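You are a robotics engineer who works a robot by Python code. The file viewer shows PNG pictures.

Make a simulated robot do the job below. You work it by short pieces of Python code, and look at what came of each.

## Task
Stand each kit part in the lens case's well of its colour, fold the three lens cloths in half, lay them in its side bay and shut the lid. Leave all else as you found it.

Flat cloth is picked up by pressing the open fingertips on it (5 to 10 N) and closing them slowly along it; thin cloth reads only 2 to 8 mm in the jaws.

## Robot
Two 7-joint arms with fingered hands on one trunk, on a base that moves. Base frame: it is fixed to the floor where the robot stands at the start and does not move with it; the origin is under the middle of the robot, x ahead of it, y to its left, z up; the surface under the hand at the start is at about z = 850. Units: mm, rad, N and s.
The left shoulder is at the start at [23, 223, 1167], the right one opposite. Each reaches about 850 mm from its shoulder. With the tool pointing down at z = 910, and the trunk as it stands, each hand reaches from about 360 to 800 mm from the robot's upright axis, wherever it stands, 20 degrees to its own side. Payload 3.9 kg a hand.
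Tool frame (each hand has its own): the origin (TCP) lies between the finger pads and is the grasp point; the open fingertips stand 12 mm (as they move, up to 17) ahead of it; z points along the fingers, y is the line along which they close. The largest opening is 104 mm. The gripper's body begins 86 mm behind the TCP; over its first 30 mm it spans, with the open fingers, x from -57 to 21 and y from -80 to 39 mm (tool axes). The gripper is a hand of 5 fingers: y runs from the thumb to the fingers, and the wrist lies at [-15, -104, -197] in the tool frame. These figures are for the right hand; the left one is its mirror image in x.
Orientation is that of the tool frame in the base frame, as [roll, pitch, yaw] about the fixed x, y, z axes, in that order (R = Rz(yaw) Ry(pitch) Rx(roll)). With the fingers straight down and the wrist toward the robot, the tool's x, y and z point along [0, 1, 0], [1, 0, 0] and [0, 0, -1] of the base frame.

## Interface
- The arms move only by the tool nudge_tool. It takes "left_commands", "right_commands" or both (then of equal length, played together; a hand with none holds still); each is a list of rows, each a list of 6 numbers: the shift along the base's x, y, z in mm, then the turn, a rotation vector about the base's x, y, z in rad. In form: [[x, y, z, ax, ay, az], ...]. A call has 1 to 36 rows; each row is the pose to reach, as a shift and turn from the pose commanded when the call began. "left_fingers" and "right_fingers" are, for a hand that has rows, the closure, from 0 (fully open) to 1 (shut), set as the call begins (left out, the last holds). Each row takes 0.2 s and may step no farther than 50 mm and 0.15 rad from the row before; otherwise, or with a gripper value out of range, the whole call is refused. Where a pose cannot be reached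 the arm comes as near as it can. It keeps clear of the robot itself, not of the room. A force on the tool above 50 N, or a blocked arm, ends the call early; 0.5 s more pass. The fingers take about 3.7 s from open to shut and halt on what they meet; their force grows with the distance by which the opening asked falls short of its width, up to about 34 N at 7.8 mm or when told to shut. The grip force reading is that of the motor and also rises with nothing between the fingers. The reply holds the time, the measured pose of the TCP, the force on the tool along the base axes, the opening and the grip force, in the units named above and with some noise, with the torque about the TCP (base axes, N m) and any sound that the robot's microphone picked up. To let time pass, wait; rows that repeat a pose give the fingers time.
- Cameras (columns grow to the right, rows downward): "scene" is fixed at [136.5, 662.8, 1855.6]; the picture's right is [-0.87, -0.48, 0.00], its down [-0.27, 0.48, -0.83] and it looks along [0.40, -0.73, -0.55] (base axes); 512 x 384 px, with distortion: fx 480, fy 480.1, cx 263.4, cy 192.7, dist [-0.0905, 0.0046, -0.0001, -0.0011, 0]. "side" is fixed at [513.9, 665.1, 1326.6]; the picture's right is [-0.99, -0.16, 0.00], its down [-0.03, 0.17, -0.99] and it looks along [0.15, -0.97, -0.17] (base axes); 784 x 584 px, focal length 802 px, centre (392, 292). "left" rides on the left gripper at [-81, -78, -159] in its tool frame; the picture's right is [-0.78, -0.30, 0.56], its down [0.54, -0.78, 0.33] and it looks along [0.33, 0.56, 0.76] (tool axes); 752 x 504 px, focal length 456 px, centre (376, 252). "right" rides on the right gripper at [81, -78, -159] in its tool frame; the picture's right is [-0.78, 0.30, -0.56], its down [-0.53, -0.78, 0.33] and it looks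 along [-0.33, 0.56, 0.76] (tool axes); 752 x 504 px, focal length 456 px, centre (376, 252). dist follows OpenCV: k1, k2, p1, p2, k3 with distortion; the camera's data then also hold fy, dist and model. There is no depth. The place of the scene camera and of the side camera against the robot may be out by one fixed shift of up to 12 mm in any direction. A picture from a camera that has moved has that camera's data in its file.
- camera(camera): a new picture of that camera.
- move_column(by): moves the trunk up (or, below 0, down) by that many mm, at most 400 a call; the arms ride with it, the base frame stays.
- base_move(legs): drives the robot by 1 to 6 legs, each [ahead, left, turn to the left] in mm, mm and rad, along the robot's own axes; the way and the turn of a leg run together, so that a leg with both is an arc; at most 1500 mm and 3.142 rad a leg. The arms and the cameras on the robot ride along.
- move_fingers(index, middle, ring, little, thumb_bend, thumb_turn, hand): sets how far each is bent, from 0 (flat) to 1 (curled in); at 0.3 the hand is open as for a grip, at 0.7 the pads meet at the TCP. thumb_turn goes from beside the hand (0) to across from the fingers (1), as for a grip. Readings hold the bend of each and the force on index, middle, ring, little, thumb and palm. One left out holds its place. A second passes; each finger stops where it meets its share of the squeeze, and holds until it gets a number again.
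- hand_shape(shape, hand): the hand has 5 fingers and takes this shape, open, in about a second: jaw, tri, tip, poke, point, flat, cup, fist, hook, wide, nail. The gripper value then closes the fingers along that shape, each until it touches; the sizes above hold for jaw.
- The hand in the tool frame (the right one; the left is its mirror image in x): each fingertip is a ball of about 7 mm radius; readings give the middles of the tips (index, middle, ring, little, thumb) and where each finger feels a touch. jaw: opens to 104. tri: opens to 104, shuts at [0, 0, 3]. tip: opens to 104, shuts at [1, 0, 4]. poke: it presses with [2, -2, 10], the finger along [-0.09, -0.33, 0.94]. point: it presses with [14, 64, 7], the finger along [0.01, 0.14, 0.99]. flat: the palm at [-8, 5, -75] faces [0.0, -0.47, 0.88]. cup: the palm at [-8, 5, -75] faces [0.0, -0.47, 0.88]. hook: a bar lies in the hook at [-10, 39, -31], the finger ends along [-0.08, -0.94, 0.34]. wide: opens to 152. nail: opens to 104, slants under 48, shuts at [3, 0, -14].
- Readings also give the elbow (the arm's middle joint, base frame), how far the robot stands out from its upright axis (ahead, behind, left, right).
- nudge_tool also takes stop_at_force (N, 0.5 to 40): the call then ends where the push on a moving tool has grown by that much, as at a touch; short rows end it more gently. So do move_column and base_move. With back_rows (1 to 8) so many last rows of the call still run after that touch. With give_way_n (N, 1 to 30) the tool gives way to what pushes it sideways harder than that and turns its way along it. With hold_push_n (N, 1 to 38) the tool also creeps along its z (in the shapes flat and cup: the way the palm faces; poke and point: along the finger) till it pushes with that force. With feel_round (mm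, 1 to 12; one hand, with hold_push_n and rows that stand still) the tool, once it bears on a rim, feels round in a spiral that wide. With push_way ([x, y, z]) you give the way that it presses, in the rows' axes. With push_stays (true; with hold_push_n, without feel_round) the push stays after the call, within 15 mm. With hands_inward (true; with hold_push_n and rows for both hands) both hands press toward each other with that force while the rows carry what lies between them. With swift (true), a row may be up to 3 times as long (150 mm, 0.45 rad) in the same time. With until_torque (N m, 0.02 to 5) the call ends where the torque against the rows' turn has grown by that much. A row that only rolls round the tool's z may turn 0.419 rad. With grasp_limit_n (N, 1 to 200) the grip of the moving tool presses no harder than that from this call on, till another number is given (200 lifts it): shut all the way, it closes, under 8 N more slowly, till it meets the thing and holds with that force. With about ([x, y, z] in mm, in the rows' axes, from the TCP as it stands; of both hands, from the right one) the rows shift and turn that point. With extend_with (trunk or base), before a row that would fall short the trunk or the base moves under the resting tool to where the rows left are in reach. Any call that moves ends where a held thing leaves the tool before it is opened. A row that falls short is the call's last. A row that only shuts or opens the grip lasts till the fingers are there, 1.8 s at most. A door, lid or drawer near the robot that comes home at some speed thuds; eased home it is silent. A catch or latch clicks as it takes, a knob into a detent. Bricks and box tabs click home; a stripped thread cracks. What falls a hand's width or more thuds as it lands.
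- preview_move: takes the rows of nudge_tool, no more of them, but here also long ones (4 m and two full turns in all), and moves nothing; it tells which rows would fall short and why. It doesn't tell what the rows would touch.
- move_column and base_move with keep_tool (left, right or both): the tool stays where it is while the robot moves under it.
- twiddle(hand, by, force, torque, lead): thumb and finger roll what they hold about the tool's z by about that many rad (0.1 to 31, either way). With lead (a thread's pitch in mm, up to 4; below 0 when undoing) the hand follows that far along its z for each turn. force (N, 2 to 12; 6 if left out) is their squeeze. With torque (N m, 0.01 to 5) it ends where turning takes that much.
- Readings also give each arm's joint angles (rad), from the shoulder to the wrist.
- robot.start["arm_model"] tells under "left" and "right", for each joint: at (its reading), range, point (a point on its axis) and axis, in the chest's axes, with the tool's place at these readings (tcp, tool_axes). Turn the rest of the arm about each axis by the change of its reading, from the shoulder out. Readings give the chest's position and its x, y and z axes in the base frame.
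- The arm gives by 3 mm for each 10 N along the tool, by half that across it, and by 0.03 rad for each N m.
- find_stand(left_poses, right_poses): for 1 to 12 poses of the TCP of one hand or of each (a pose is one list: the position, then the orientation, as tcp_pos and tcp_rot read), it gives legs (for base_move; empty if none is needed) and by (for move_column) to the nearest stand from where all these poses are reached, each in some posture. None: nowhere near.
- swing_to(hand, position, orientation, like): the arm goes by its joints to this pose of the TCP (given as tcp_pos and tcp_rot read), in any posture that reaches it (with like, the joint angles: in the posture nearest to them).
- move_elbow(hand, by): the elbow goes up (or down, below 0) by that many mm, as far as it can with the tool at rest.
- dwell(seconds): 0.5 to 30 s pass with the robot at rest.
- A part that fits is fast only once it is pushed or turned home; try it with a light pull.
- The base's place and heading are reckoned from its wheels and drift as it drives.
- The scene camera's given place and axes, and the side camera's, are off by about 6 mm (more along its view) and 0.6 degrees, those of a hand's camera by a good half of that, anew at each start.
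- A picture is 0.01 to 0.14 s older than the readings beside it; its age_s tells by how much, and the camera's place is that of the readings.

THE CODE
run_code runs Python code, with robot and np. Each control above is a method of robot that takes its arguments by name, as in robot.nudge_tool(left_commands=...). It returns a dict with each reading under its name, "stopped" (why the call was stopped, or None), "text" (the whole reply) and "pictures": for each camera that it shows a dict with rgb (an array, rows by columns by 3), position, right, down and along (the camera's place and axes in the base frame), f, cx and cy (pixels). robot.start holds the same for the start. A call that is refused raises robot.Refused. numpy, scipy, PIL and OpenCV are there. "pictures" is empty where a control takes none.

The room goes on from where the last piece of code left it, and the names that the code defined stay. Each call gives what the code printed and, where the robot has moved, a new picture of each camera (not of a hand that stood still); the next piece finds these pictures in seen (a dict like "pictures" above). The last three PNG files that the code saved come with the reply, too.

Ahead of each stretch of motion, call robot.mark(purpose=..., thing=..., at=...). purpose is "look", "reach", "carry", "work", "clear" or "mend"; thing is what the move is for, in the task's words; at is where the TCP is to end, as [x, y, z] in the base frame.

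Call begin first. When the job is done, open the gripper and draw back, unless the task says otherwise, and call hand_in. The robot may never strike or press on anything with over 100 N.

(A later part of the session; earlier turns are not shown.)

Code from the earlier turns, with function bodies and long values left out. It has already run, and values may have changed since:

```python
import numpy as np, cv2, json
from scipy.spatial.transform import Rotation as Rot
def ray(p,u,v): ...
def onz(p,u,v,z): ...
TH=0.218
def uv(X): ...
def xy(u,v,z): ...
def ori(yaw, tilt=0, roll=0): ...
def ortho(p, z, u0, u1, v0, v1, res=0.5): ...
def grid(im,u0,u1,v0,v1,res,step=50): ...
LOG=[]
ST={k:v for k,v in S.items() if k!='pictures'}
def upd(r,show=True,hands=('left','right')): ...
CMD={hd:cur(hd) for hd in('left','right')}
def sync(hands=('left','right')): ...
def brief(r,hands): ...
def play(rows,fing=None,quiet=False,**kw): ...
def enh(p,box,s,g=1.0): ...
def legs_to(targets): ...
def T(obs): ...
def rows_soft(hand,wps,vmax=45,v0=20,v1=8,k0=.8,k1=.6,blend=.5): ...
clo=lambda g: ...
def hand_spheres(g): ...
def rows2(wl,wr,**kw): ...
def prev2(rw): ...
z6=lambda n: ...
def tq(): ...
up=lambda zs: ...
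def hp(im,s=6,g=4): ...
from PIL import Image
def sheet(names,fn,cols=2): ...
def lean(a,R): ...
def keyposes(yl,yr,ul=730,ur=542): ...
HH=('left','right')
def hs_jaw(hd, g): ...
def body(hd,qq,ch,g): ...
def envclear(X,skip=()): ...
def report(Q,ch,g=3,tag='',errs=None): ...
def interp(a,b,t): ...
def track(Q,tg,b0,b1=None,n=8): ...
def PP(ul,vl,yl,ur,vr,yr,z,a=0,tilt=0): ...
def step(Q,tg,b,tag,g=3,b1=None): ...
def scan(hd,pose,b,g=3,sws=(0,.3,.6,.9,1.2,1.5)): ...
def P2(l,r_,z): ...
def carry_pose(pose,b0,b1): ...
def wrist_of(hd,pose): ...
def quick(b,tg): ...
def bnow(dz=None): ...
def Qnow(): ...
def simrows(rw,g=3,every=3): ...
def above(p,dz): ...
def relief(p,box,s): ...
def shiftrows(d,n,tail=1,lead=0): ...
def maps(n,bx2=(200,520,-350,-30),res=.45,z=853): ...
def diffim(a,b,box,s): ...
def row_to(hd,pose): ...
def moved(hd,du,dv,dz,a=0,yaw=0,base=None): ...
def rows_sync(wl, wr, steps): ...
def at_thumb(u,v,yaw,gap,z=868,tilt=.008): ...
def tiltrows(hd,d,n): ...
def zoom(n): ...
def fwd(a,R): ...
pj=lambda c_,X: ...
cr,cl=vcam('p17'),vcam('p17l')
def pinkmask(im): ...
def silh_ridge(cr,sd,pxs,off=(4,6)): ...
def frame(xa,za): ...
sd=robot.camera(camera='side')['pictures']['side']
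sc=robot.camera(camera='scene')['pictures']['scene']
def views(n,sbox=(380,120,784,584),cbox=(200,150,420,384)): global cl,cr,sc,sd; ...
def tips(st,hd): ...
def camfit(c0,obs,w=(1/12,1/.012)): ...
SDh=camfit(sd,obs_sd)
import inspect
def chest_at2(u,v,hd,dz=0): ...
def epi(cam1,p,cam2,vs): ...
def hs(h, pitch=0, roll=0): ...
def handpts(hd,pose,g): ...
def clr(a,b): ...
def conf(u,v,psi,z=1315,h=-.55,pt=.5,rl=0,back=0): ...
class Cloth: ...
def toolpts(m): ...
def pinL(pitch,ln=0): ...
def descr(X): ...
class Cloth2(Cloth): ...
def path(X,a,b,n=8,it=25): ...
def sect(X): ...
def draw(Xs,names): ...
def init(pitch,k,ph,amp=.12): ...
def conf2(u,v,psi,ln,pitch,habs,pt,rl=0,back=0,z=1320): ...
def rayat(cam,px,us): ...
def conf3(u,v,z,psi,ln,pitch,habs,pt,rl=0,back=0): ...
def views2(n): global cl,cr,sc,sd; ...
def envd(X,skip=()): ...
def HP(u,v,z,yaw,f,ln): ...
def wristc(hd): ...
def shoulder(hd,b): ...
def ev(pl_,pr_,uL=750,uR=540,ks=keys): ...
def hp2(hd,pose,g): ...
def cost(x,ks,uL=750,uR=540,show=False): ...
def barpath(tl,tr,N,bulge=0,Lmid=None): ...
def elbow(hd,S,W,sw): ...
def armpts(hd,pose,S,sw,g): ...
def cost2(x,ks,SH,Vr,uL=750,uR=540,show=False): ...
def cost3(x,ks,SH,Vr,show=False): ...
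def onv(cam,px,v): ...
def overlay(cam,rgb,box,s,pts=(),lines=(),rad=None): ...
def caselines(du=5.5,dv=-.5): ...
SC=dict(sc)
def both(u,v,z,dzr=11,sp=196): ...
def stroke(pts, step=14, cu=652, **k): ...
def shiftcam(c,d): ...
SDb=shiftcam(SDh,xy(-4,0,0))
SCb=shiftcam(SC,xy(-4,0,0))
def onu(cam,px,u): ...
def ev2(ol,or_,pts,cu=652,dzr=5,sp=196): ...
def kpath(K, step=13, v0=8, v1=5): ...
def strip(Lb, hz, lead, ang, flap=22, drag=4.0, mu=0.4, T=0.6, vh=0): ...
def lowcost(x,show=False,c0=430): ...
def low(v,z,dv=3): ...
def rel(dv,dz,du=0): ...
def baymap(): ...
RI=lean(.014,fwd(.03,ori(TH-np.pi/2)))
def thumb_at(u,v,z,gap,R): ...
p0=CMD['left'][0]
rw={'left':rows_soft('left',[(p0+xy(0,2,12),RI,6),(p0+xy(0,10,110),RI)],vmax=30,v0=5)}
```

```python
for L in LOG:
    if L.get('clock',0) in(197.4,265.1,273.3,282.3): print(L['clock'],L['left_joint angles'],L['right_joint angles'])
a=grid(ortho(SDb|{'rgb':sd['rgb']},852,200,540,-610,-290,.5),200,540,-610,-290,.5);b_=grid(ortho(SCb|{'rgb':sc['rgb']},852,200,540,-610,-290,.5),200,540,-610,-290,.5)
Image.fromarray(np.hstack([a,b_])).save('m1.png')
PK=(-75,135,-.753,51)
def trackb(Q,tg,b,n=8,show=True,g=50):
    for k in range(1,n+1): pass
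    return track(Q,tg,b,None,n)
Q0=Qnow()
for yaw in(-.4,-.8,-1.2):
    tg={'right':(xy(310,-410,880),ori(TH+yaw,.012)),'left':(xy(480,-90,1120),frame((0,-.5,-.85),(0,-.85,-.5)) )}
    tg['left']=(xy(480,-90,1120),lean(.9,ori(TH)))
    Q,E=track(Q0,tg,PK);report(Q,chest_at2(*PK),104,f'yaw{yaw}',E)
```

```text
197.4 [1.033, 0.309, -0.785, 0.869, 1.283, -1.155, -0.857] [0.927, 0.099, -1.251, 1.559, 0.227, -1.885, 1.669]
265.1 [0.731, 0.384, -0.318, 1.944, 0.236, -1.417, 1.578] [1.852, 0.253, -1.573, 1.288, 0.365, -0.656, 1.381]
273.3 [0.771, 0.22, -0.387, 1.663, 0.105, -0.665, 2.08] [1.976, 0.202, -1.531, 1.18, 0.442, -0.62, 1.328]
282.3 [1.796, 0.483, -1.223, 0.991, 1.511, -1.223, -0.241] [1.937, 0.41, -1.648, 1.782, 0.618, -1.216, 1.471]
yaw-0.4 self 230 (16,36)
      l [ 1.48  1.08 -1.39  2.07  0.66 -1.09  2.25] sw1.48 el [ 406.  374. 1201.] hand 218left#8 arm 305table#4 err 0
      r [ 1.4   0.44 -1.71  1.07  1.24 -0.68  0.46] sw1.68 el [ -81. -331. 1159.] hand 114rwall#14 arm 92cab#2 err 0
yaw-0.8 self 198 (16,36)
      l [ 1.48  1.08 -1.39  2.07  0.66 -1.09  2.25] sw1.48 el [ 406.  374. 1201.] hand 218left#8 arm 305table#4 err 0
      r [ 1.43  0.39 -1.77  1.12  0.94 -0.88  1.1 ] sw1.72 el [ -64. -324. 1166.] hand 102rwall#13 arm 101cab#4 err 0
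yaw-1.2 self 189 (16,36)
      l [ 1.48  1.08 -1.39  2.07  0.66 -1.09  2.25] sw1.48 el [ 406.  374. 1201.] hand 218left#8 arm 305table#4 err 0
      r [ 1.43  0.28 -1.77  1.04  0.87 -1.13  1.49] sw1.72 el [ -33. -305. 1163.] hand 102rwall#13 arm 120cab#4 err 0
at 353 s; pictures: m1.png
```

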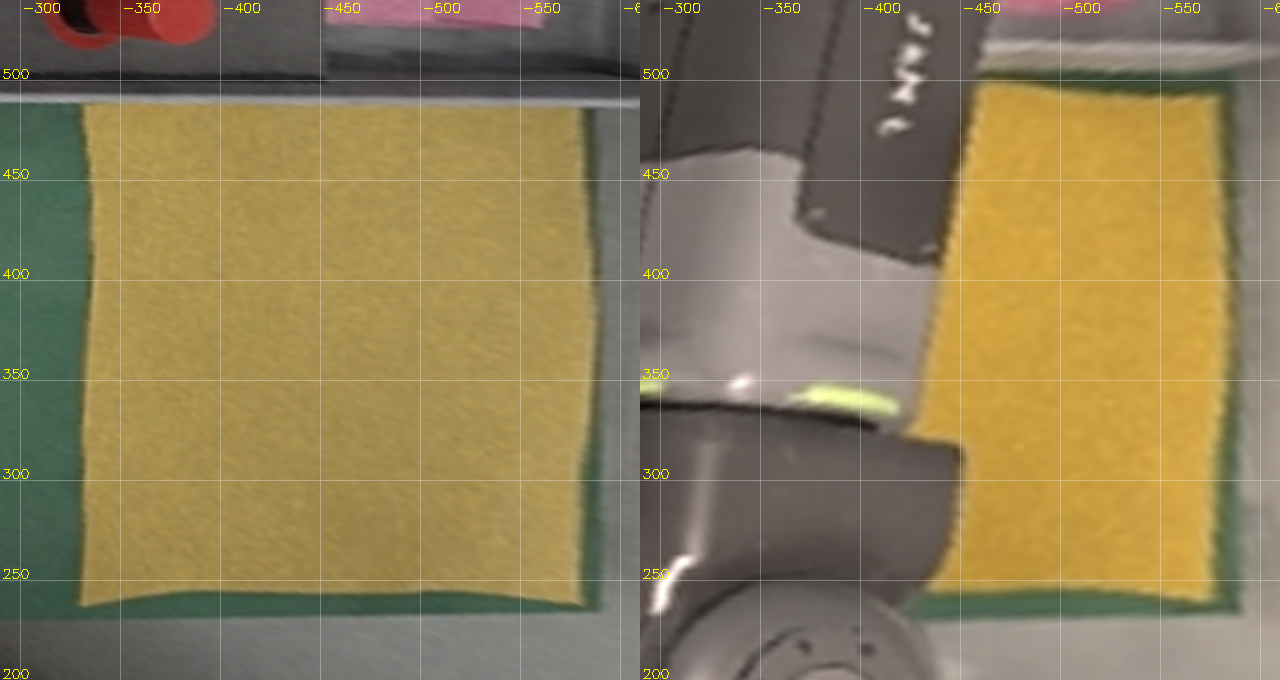

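```python
robot.mark(purpose='reach',thing='yellow lens cloth',at=xy(305,-410,880).tolist())
legs=legs_to([(-75,135,-.753)]);print(legs)
r=upd(robot.base_move(legs=legs),False);sync();brief(r,HH);print(bnow(),r['stopped'])
views2('y0')
TP=list(tips(ST,'left'))+list(tips(ST,'right'))
Image.fromarray(overlay(SDh,sd['rgb'],(400,150,784,584),3,TP,caselines())).save('a.png')
bx2=(200,540,-610,-290)
Image.fromarray(np.hstack([grid(ortho(c_,852,*bx2,.6),*bx2,.6) for c_ in(cl,cr)])).save('m1.png')
```

```text
[[-266.53448668382106, 93.90617103740897, -0.0010000000000000009]]
[355.8] left uv[ 482.2 -189.2  981.3] err[0. 0. 0.] 0.000 F[-0.2, -0.3, 0.0] gap 34.5 gf 0.0 ff[0.1, 0.1, 0.0, 0.0, 0.1, 0.1] elbow[ 416.  210. 1216.] q[1.587, 0.613, -1.705, 1.255, 1.731, -0.789, -0.243]
[355.8] right uv[ 385.3 -188.8 1221.9] err[0. 0. 0.] 0.000 F[0.5, 0.0, 0.0] gap 21.0 gf 0.1 ff[0.1, 0.1, 0.1, 0.1, 0.0, 0.1] elbow[  32. -234. 1343.] q[1.974, -0.035, -1.538, 1.337, 1.007, -1.684, 1.581]
    stops so far: 4
(np.float64(-70.23705925286687), np.float64(122.18250900807882), -0.756, 51.59999999999991) None
at 356 s; pictures: scene, right, left, side, a.png, m1.png
```

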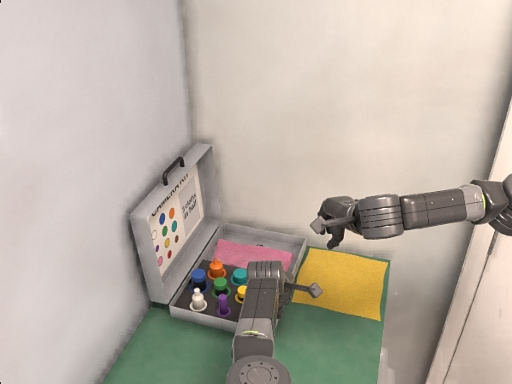

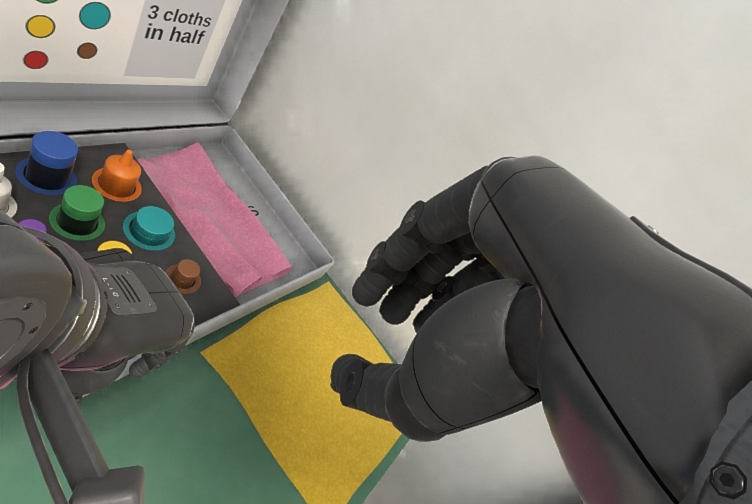

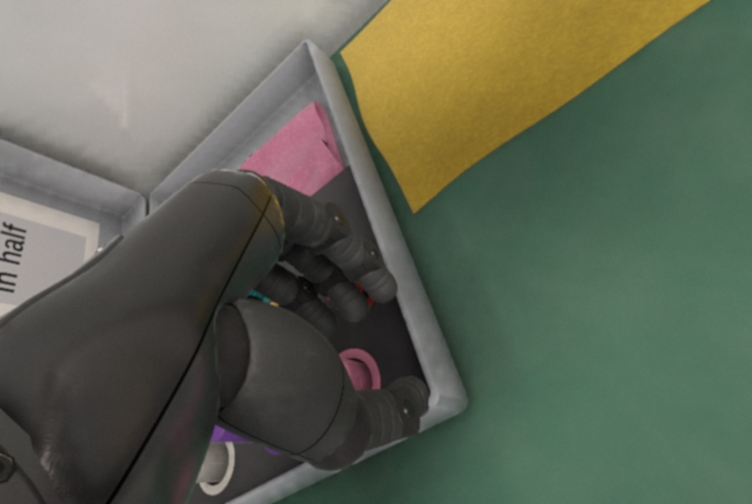

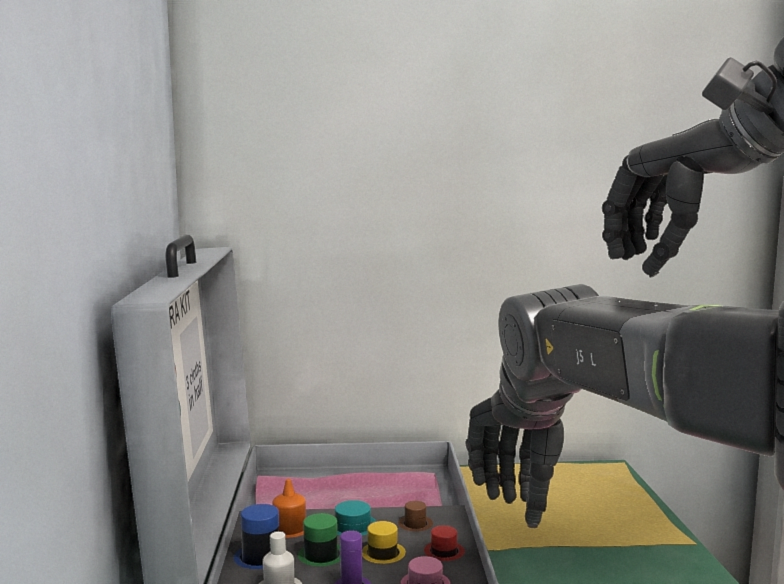

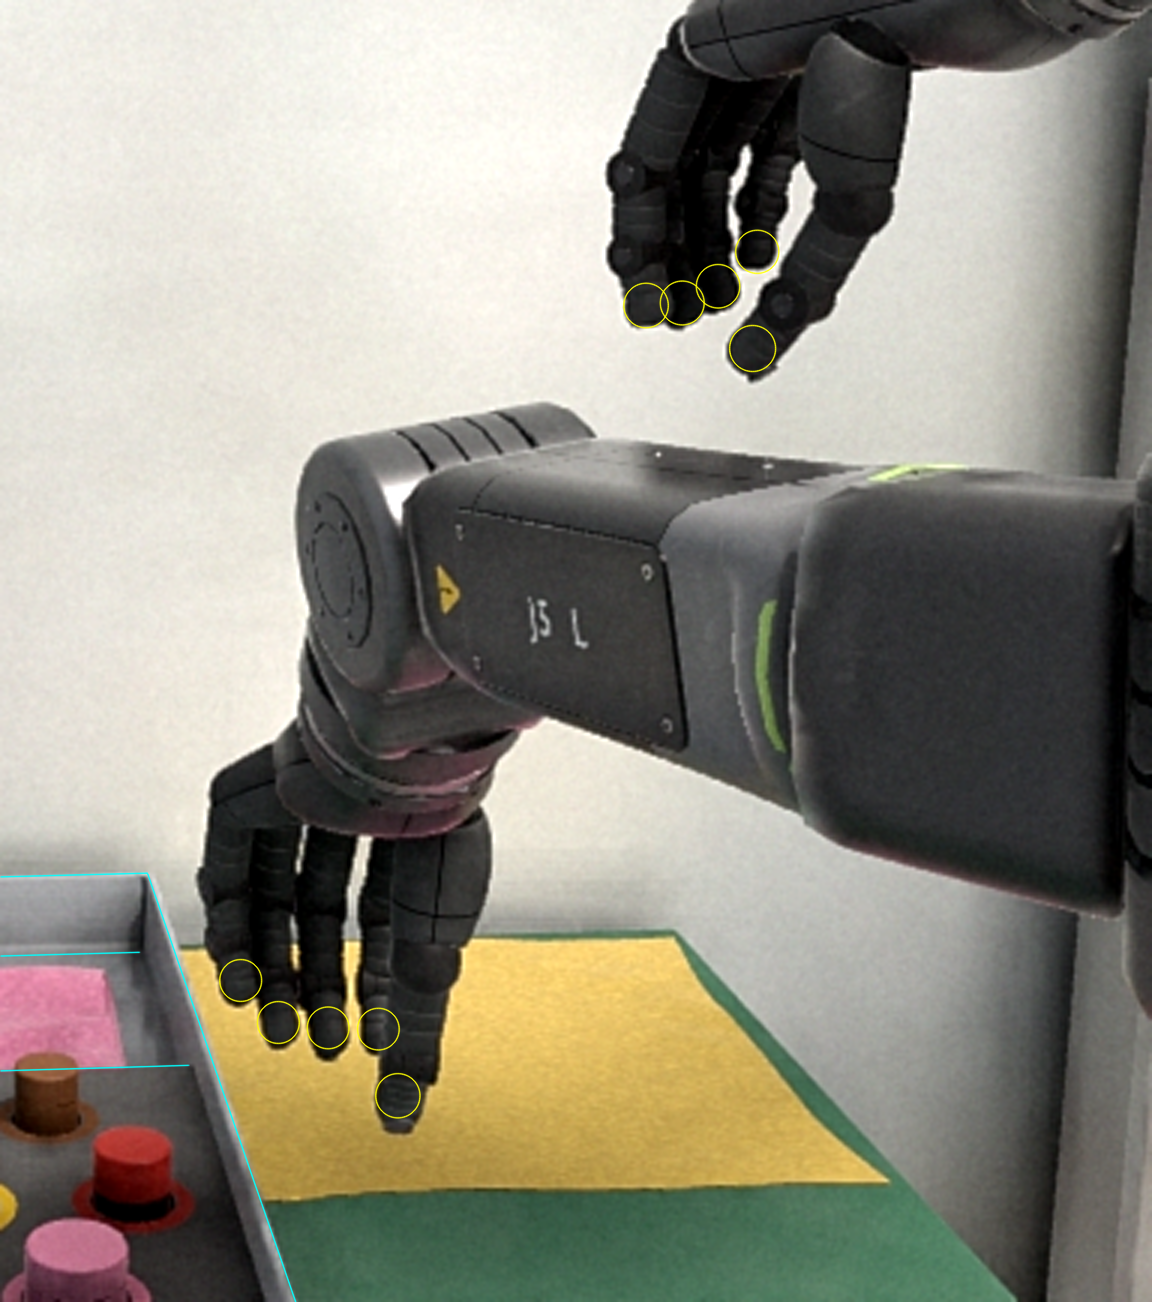

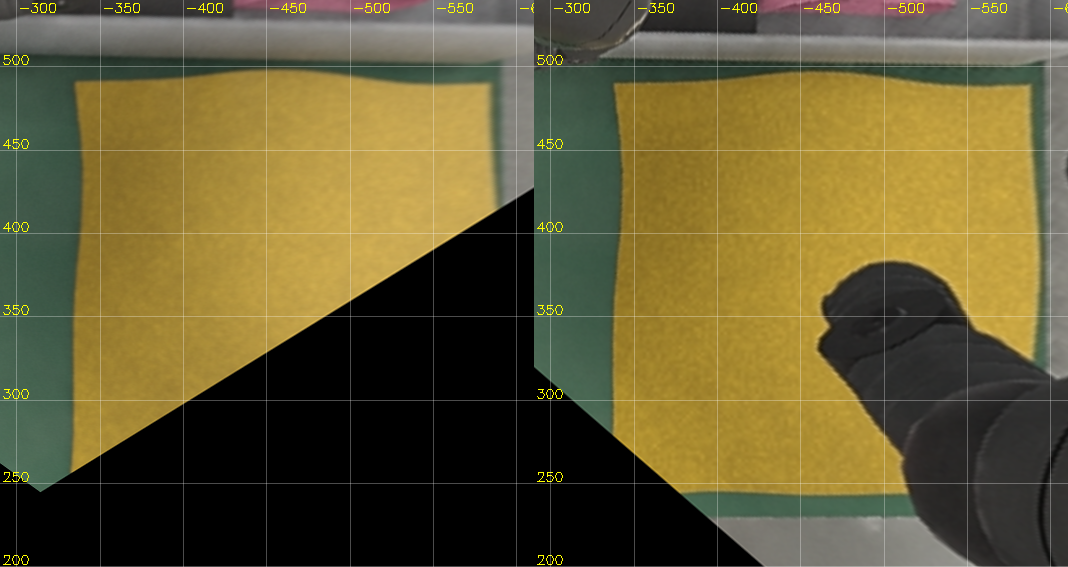

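```python
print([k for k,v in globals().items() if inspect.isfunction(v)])
RY=ori(TH-1.45,.012)
PW=(xy(490,-70,1130),lean(1.1,ori(TH-.1)))
wl=[(xy(500,-150,1030),lean(.3,ori(TH-1.0))),(xy(495,-85,1115),lean(.95,ori(TH-.25))),PW]
wr=[(xy(340,-330,1150),lean(.15,fwd(.1,ori(TH-1.25)))),(xy(296,-408,935),RY),(xy(292,-412,872),RY)]
rw=rows_sync(wl,wr,[7,8,5]);simrows(rw,100,3)
```

```text
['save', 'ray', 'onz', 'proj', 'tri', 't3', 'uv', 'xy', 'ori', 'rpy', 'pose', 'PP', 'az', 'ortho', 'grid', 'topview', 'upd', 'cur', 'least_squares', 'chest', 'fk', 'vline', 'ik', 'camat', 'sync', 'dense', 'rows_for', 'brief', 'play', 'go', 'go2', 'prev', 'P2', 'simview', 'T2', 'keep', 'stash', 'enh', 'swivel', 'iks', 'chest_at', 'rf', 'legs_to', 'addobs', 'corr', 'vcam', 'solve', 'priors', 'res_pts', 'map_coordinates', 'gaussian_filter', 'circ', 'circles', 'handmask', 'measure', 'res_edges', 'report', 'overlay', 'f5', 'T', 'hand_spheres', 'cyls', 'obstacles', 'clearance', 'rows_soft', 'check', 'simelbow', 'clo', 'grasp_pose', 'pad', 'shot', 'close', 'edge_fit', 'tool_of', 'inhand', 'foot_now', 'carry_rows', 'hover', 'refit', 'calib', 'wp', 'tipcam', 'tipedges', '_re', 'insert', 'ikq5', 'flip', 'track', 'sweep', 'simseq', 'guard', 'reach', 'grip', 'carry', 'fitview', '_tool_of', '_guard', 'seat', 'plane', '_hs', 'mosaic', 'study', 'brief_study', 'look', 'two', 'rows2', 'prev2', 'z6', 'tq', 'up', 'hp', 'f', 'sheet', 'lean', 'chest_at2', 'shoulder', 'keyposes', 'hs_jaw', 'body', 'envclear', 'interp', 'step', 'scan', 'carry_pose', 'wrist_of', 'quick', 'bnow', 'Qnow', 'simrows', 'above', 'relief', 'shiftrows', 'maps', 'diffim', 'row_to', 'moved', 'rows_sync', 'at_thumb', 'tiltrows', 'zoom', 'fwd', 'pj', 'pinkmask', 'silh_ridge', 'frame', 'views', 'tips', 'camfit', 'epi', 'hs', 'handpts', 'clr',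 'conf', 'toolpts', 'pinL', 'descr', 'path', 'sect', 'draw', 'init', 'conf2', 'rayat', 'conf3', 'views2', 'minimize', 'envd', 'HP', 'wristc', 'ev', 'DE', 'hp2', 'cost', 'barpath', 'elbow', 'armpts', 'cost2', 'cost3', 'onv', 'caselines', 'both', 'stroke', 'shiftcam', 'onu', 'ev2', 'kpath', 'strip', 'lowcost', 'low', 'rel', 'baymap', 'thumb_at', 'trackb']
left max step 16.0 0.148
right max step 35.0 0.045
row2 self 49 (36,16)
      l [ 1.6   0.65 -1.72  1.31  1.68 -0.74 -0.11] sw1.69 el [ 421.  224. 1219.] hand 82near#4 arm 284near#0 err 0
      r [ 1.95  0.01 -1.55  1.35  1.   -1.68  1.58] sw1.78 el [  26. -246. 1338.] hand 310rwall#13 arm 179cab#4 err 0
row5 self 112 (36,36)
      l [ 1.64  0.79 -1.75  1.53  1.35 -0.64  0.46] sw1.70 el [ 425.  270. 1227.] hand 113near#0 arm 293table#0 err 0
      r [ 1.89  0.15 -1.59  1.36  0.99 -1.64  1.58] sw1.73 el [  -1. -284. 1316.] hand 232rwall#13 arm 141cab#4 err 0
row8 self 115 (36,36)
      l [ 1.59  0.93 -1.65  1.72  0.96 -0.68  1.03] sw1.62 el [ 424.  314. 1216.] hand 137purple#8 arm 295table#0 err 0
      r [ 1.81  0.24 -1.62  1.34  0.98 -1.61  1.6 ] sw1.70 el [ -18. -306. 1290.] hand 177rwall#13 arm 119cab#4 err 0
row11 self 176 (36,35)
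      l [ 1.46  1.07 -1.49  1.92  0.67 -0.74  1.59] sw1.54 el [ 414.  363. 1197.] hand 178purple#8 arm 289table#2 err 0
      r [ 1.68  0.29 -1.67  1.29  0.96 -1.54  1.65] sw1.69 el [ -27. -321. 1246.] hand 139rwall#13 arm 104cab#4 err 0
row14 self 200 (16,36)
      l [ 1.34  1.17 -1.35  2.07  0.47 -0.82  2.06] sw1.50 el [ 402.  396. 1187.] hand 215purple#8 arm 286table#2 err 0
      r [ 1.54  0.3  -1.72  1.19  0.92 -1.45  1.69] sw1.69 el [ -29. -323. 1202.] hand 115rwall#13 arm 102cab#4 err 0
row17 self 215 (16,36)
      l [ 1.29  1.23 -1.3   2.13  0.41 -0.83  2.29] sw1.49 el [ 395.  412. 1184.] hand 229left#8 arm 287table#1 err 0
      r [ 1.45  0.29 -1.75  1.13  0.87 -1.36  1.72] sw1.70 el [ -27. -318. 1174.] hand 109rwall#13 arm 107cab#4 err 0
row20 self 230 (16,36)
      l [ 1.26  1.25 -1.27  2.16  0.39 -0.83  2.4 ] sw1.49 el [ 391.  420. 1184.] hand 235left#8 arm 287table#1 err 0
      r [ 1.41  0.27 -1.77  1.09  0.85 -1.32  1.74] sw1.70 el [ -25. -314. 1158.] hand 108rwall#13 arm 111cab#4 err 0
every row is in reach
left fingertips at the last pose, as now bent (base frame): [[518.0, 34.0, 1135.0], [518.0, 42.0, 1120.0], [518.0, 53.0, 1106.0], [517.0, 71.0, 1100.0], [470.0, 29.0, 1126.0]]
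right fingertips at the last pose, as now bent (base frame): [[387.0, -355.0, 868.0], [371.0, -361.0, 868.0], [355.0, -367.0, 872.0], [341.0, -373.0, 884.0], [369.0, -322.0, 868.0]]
at 356 s; pictures: scene, side
```

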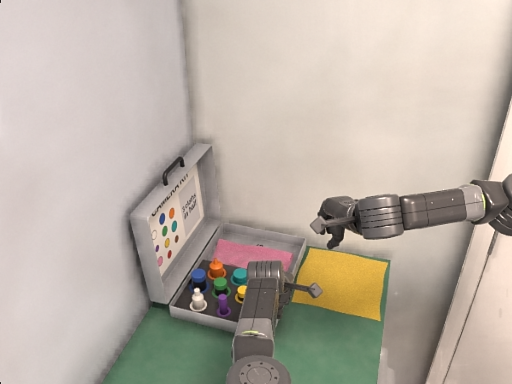

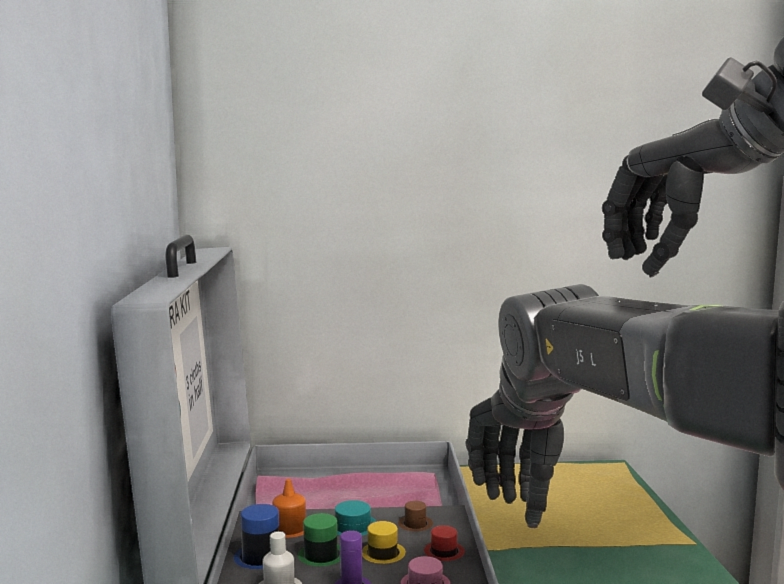

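```python
PW=(xy(480,-105,1130),lean(1.1,ori(TH-.1)))
wl=[(xy(497,-160,1030),lean(.28,ori(TH-1.05))),(xy(485,-115,1115),lean(.92,ori(TH-.28))),PW]
wr=[(xy(340,-330,1150),lean(.15,fwd(.1,ori(TH-1.25)))),(xy(296,-408,935),RY),(xy(292,-412,869),RY)]
rw=rows_sync(wl,wr,[7,8,5])
robot.mark(purpose='reach',thing='yellow lens cloth',at=xy(292,-412,862).tolist())
r=play(rw,{'left':clo(56),'right':0.})
r=play({'right':np.zeros((6,6))},hold_push_n=8);tq()
views2('y1');print(uv(tips(ST,'right')).round(1))
```

```text
left max step 15.0 0.148
right max step 35.0 0.045
[360.2] left uv[ 480.1 -106.1 1129.5] err[ 0.4 -1.  -0.5] 0.007 F[-1.0, -0.3, -0.2] gap 55.2 gf 0.1 ff[0.1, 0.0, 0.0, 0.0, 0.0, 0.0] elbow[ 402.  383. 1180.] q[1.306, 1.138, -1.309, 2.128, 0.37, -0.908, 2.423]
[360.2] right uv[ 292.3 -413.6  868.4] err[ 0.6 -1.5 -0.6] 0.001 F[0.4, 0.6, -0.3] gap 99.0 gf 0.0 ff[0.0, 0.0, 0.1, 0.0, 0.0, 0.1] elbow[ -27. -316. 1157.] q[1.407, 0.269, -1.777, 1.091, 0.846, -1.314, 1.738]
    left joints allow a turn about the tool's z of: [1.047, -1.571] | right joints allow a turn about the tool's z of: [0.698, -1.222] | stops so far: 4
[361.8] right uv[ 292.5 -413.9  860.6] err[ 0.9 -1.7 -8.4] 0.009 F[-0.8, 2.0, 8.4] gap 98.4 gf 0.1 ff[0.0, 0.0, 0.1, 0.0, 0.1, 0.0] elbow[ -25. -313. 1151.] q[1.389, 0.258, -1.778, 1.068, 0.829, -1.3, 1.744]
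    left_mean force: [-0.86, -0.36, -0.19] | right_mean force: [-0.21, 1.32, 4.4] | right joints allow a turn about the tool's z of: [0.698, -1.222] | stops so far: 4
left torque in tool [-0.12 -0.02 -0.02] F [-0.  -0.8  0.2]
right torque in tool [-0.25 -0.15  0.09] F [-0.1 -2.  -8.4]
[[ 305.8 -469.8  858.8]
 [ 288.7 -473.5  857.3]
 [ 271.7 -476.7  861.1]
 [ 256.6 -476.8  882.2]
 [ 284.9 -354.4  857.8]]
at 362 s; pictures: scene, right, left, side
```

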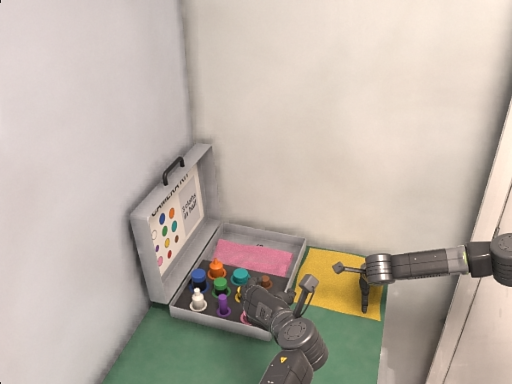

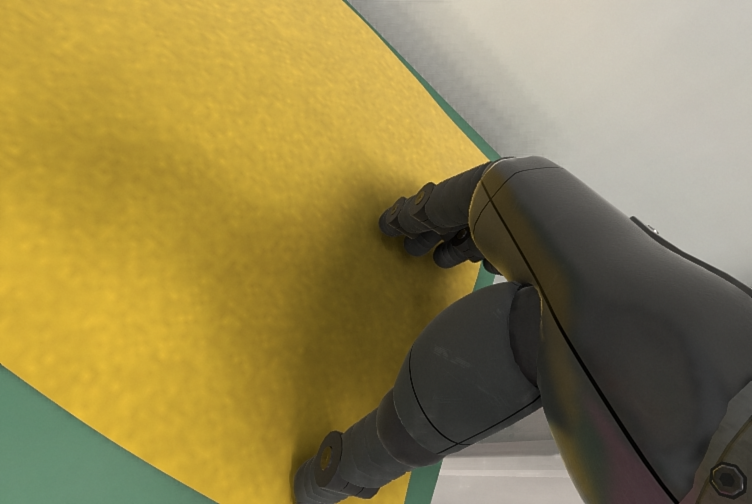

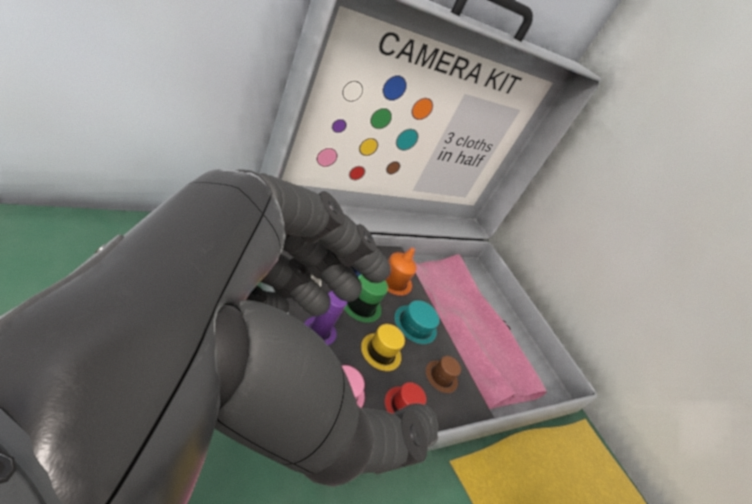

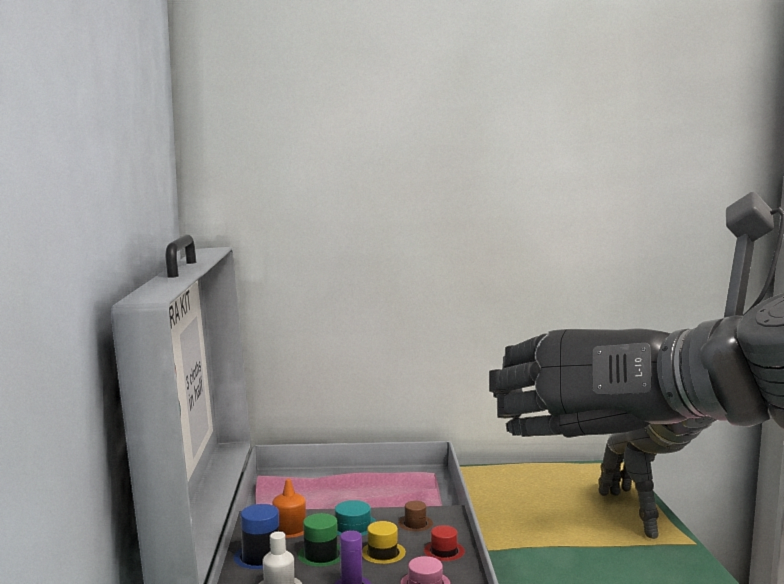

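```python
robot.mark(purpose='work',thing='yellow lens cloth: pinch it up',at=xy(292,-413,862).tolist())
r=play({'right':np.zeros((20,6))},{'right':1.0},hold_push_n=8);tq()
views2('y2');Image.fromarray(enh(sd,(560,430,740,570),5)).save('b.png')
```

```text
[366.6] right uv[ 291.8 -417.2  862.2] err[ 0.  -3.4  1.6] 0.008 F[1.0, -0.7, 2.7] gap 0.0 gf 0.1 ff[0.1, 0.0, 0.0, 0.1, 0.0, 0.0] elbow[ -27. -315. 1152.] q[1.391, 0.265, -1.775, 1.077, 0.822, -1.307, 1.749]
    left_mean force: [-0.89, -0.25, -0.26] | right_mean force: [-0.53, -1.06, 8.1] | right joints allow a turn about the tool's z of: [0.698, -1.222] | stops so far: 4 | stopped in row 12 (right hand): the held thing left the tool; the commanded pose is now the measured one
left torque in tool [-0.23 -0.01 -0.03] F [ 0.  -1.7  0.1]
right torque in tool [-0.14 -0.04  0.05] F [ 0.7  1.1 -2.7]
at 367 s; pictures: scene, right, side, b.png
```

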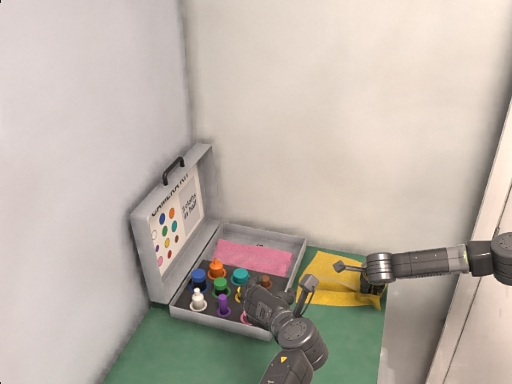

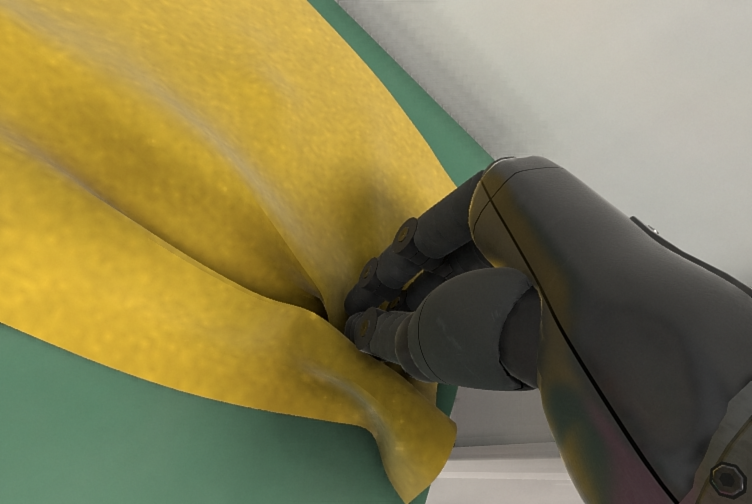

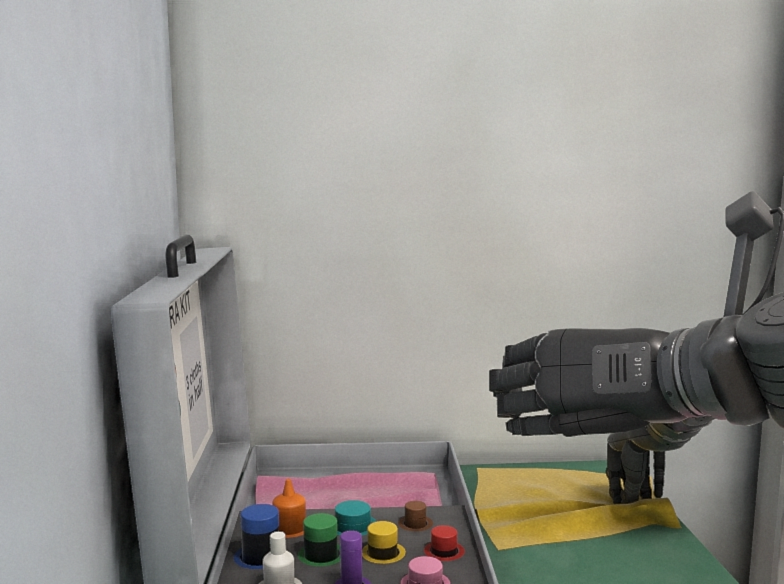

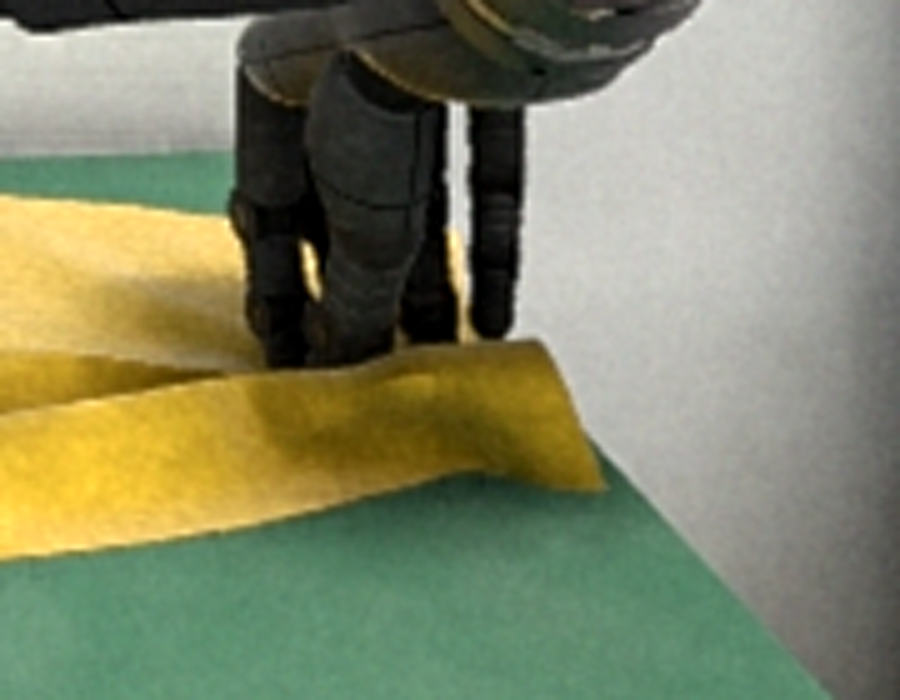

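```python
print('corner',T([(cr,407,503),(SDh,681.5,528.5)]))
print('crest end',T([(cr,457,428),(SDh,668,498)]))
for px in((640,502),(605,505),(570,510)):
    o,d=ray(SDh,*px);print(px,[(uv(o+d*(z-o[2])/d[2]).round().tolist(),pj(cr,o+d*(z-o[2])/d[2])[0].round().tolist()) for z in(866,871,876,881)])
print('left edge',[uv(onz(cr,*p,853))[:2].round().tolist() for p in((0,323),(150,385),(280,412),(365,428))])
bx2=(220,520,-600,-300)
Image.fromarray(np.hstack([grid(ortho(c_,854,*bx2,.5),*bx2,.5) for c_ in(cr,SC|{'rgb':sc['rgb'],'cx':sc['cx']+6.5,'cy':sc['cy']+2.1})])).save('m1.png')
```

```text
corner (array([ 239.7, -373.7,  849.9]), [1.2, 1.2])
crest end (array([ 248.5, -399.3,  878.9]), [0.9, 0.9])
(640, 502) [([279.0, -416.0, 866.0], [393.0, 354.0]), ([283.0, -406.0, 871.0], [384.0, 368.0]), ([287.0, -395.0, 876.0], [374.0, 384.0]), ([291.0, -385.0, 881.0], [363.0, 402.0])]
(605, 505) [([327.0, -410.0, 866.0], [297.0, 297.0]), ([330.0, -400.0, 871.0], [282.0, 309.0]), ([334.0, -390.0, 876.0], [265.0, 323.0]), ([337.0, -379.0, 881.0], [244.0, 339.0])]
(570, 510) [([375.0, -399.0, 866.0], [169.0, 236.0]), ([378.0, -389.0, 871.0], [144.0, 246.0]), ([381.0, -379.0, 876.0], [114.0, 258.0]), ([384.0, -369.0, 881.0], [79.0, 272.0])]
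left edge [[394.0, -353.0], [350.0, -360.0], [306.0, -375.0], [271.0, -388.0]]
at 367 s; pictures: m1.png
```

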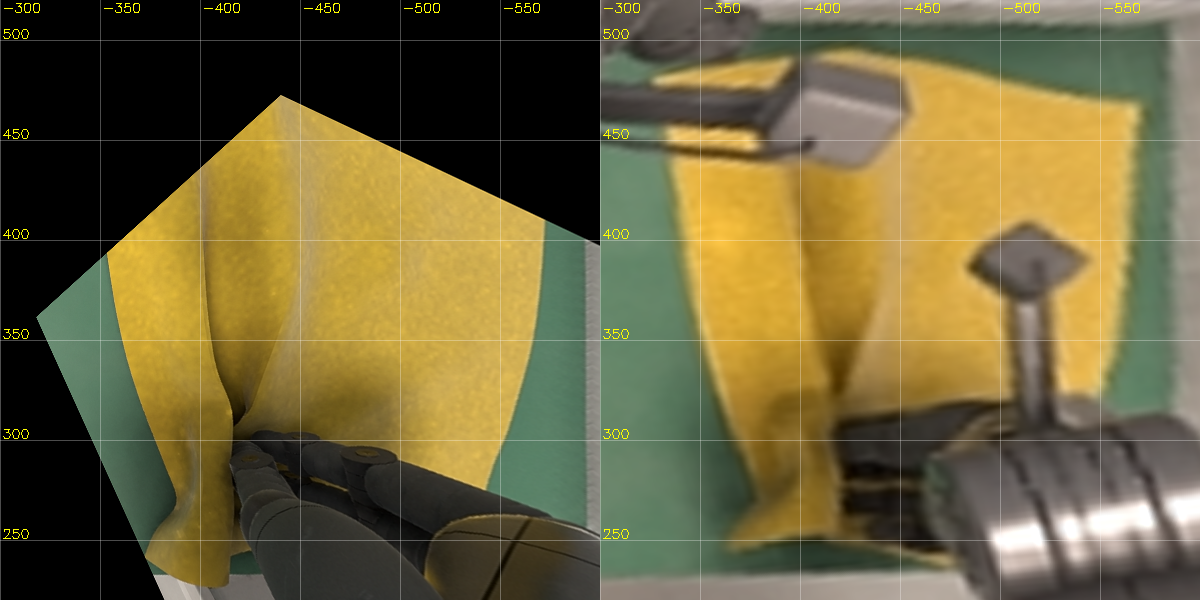

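```python
rw={'right':np.array([np.r_[0,0,z,0,0,0] for z in(0,0,0,3,9,18,27,34)],float)}
r=play(rw,{'right':1.0});tq()
views2('y3');Image.fromarray(enh(sd,(560,430,740,570),5)).save('b.png')
```

```text
[369.1] right uv[ 291.5 -416.   895. ] err[-0.5  1.1 -1.2] 0.006 F[0.1, 0.4, -0.6] gap 0.0 gf 4.5 ff[0.1, 0.0, 0.0, 0.0, 0.0, 0.0] elbow[ -31. -321. 1167.] q[1.438, 0.291, -1.742, 1.136, 0.846, -1.367, 1.724]
    right joints allow a turn about the tool's z of: [0.698, -2.094] | stops so far: 4
left torque in tool [-0.18 -0.02 -0.02] F [ 0.  -1.2  0.1]
right torque in tool [-0.1  -0.02  0.03] F [ 0.2 -0.4  0.6]
at 370 s; pictures: scene, right, side, b.png
```

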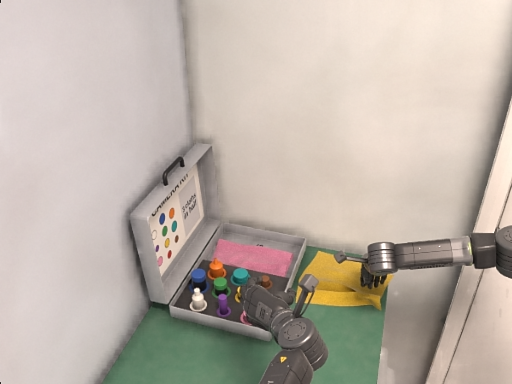

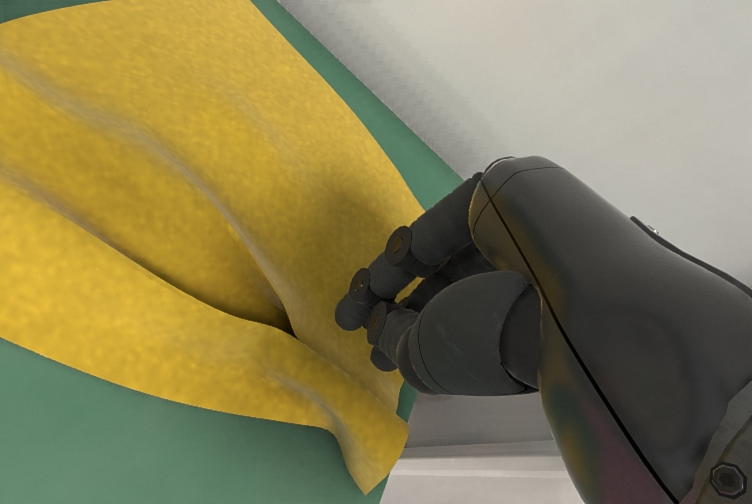

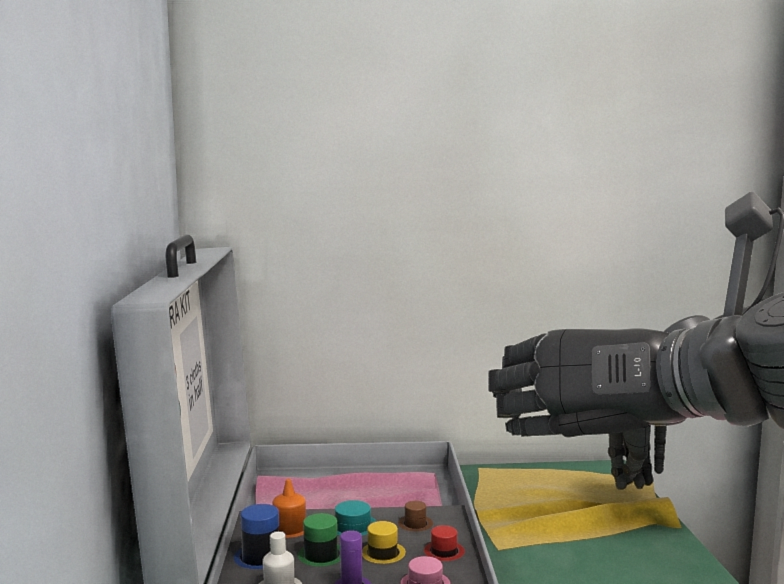

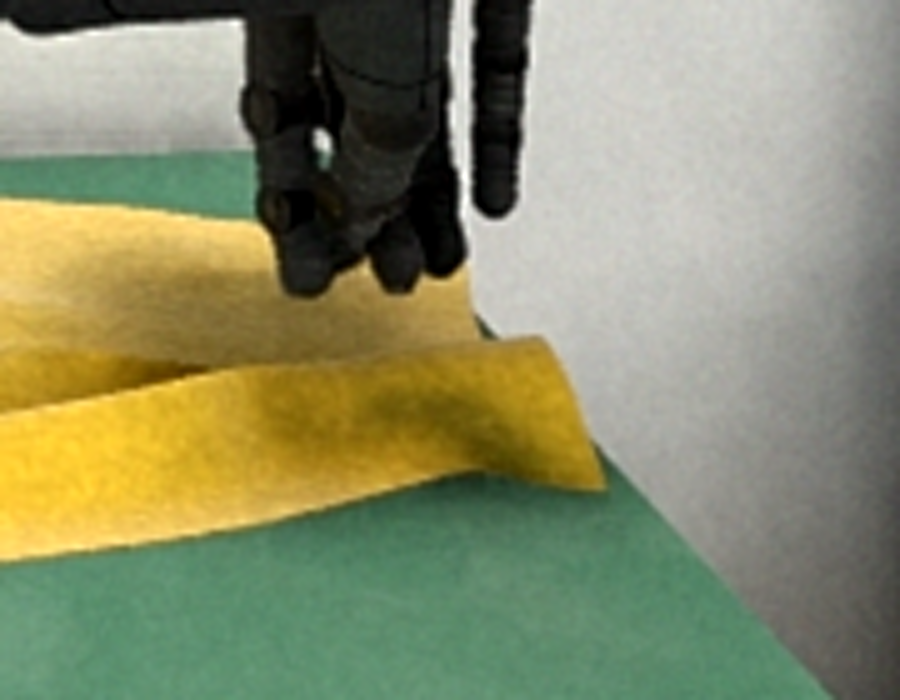

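```python
RY2=ori(TH-1.62,.028)
p0=CMD['right'][0]
rw=rows_sync([CMD['left']]*2,[(xy(303,-400,897),RY2),(xy(305,-400,868),RY2)],[8,6]);rw={'right':rw['right']}
robot.mark(purpose='mend',thing='yellow lens cloth: grip the ridge',at=xy(305,-400,862).tolist())
r=play(rw,{'right':clo(66)})
r=play({'right':np.zeros((5,6))},hold_push_n=5);tq()
views2('y4');Image.fromarray(enh(sd,(560,430,740,570),5)).save('b.png');print(uv(tips(ST,'right')).round(1))
```

```text
left max step 0.0 0.0
right max step 7.0 0.03
[372.9] right uv[ 305.  -398.7  866.4] err[-0.3  1.3 -1.6] 0.012 F[0.2, 0.5, -0.1] gap 65.4 gf 0.1 ff[0.0, 0.0, 0.1, 0.0, 0.1, 0.0] elbow[   1. -292. 1149.] q[1.384, 0.155, -1.751, 0.96, 0.855, -1.415, 1.843]
    right joints allow a turn about the tool's z of: [0.524, -1.396] | stops so far: 4
[374.4] right uv[ 305.3 -399.5  862.1] err[ 0.2  0.6 -5.9] 0.017 F[-0.3, -0.6, 6.5] gap 68.1 gf 0.2 ff[0.0, 0.1, 0.1, 0.1, 6.9, 0.0] elbow[   2. -290. 1146.] q[1.374, 0.15, -1.745, 0.939, 0.853, -1.401, 1.834]
    left_mean force: [-1.22, -0.32, -0.28] | right_mean force: [0.13, 0.18, 2.96] | right_touch: [-, -, -, -, [2.1, -45.9, 12.0]] | right joints allow a turn about the tool's z of: [0.349, -1.396] | stops so far: 4
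left torque in tool [-0.2  -0.03 -0.02] F [ 0.2 -1.4  0.3]
right torque in tool [ 0.25 -0.07  0.  ] F [-0.4  0.6 -6.5]
[[ 309.5 -439.2  857.9]
 [ 292.7 -438.8  858.6]
 [ 275.1 -438.8  862.5]
 [ 261.8 -439.4  875.2]
 [ 306.1 -358.8  858.4]]
at 374 s; pictures: scene, right, side, b.png
```

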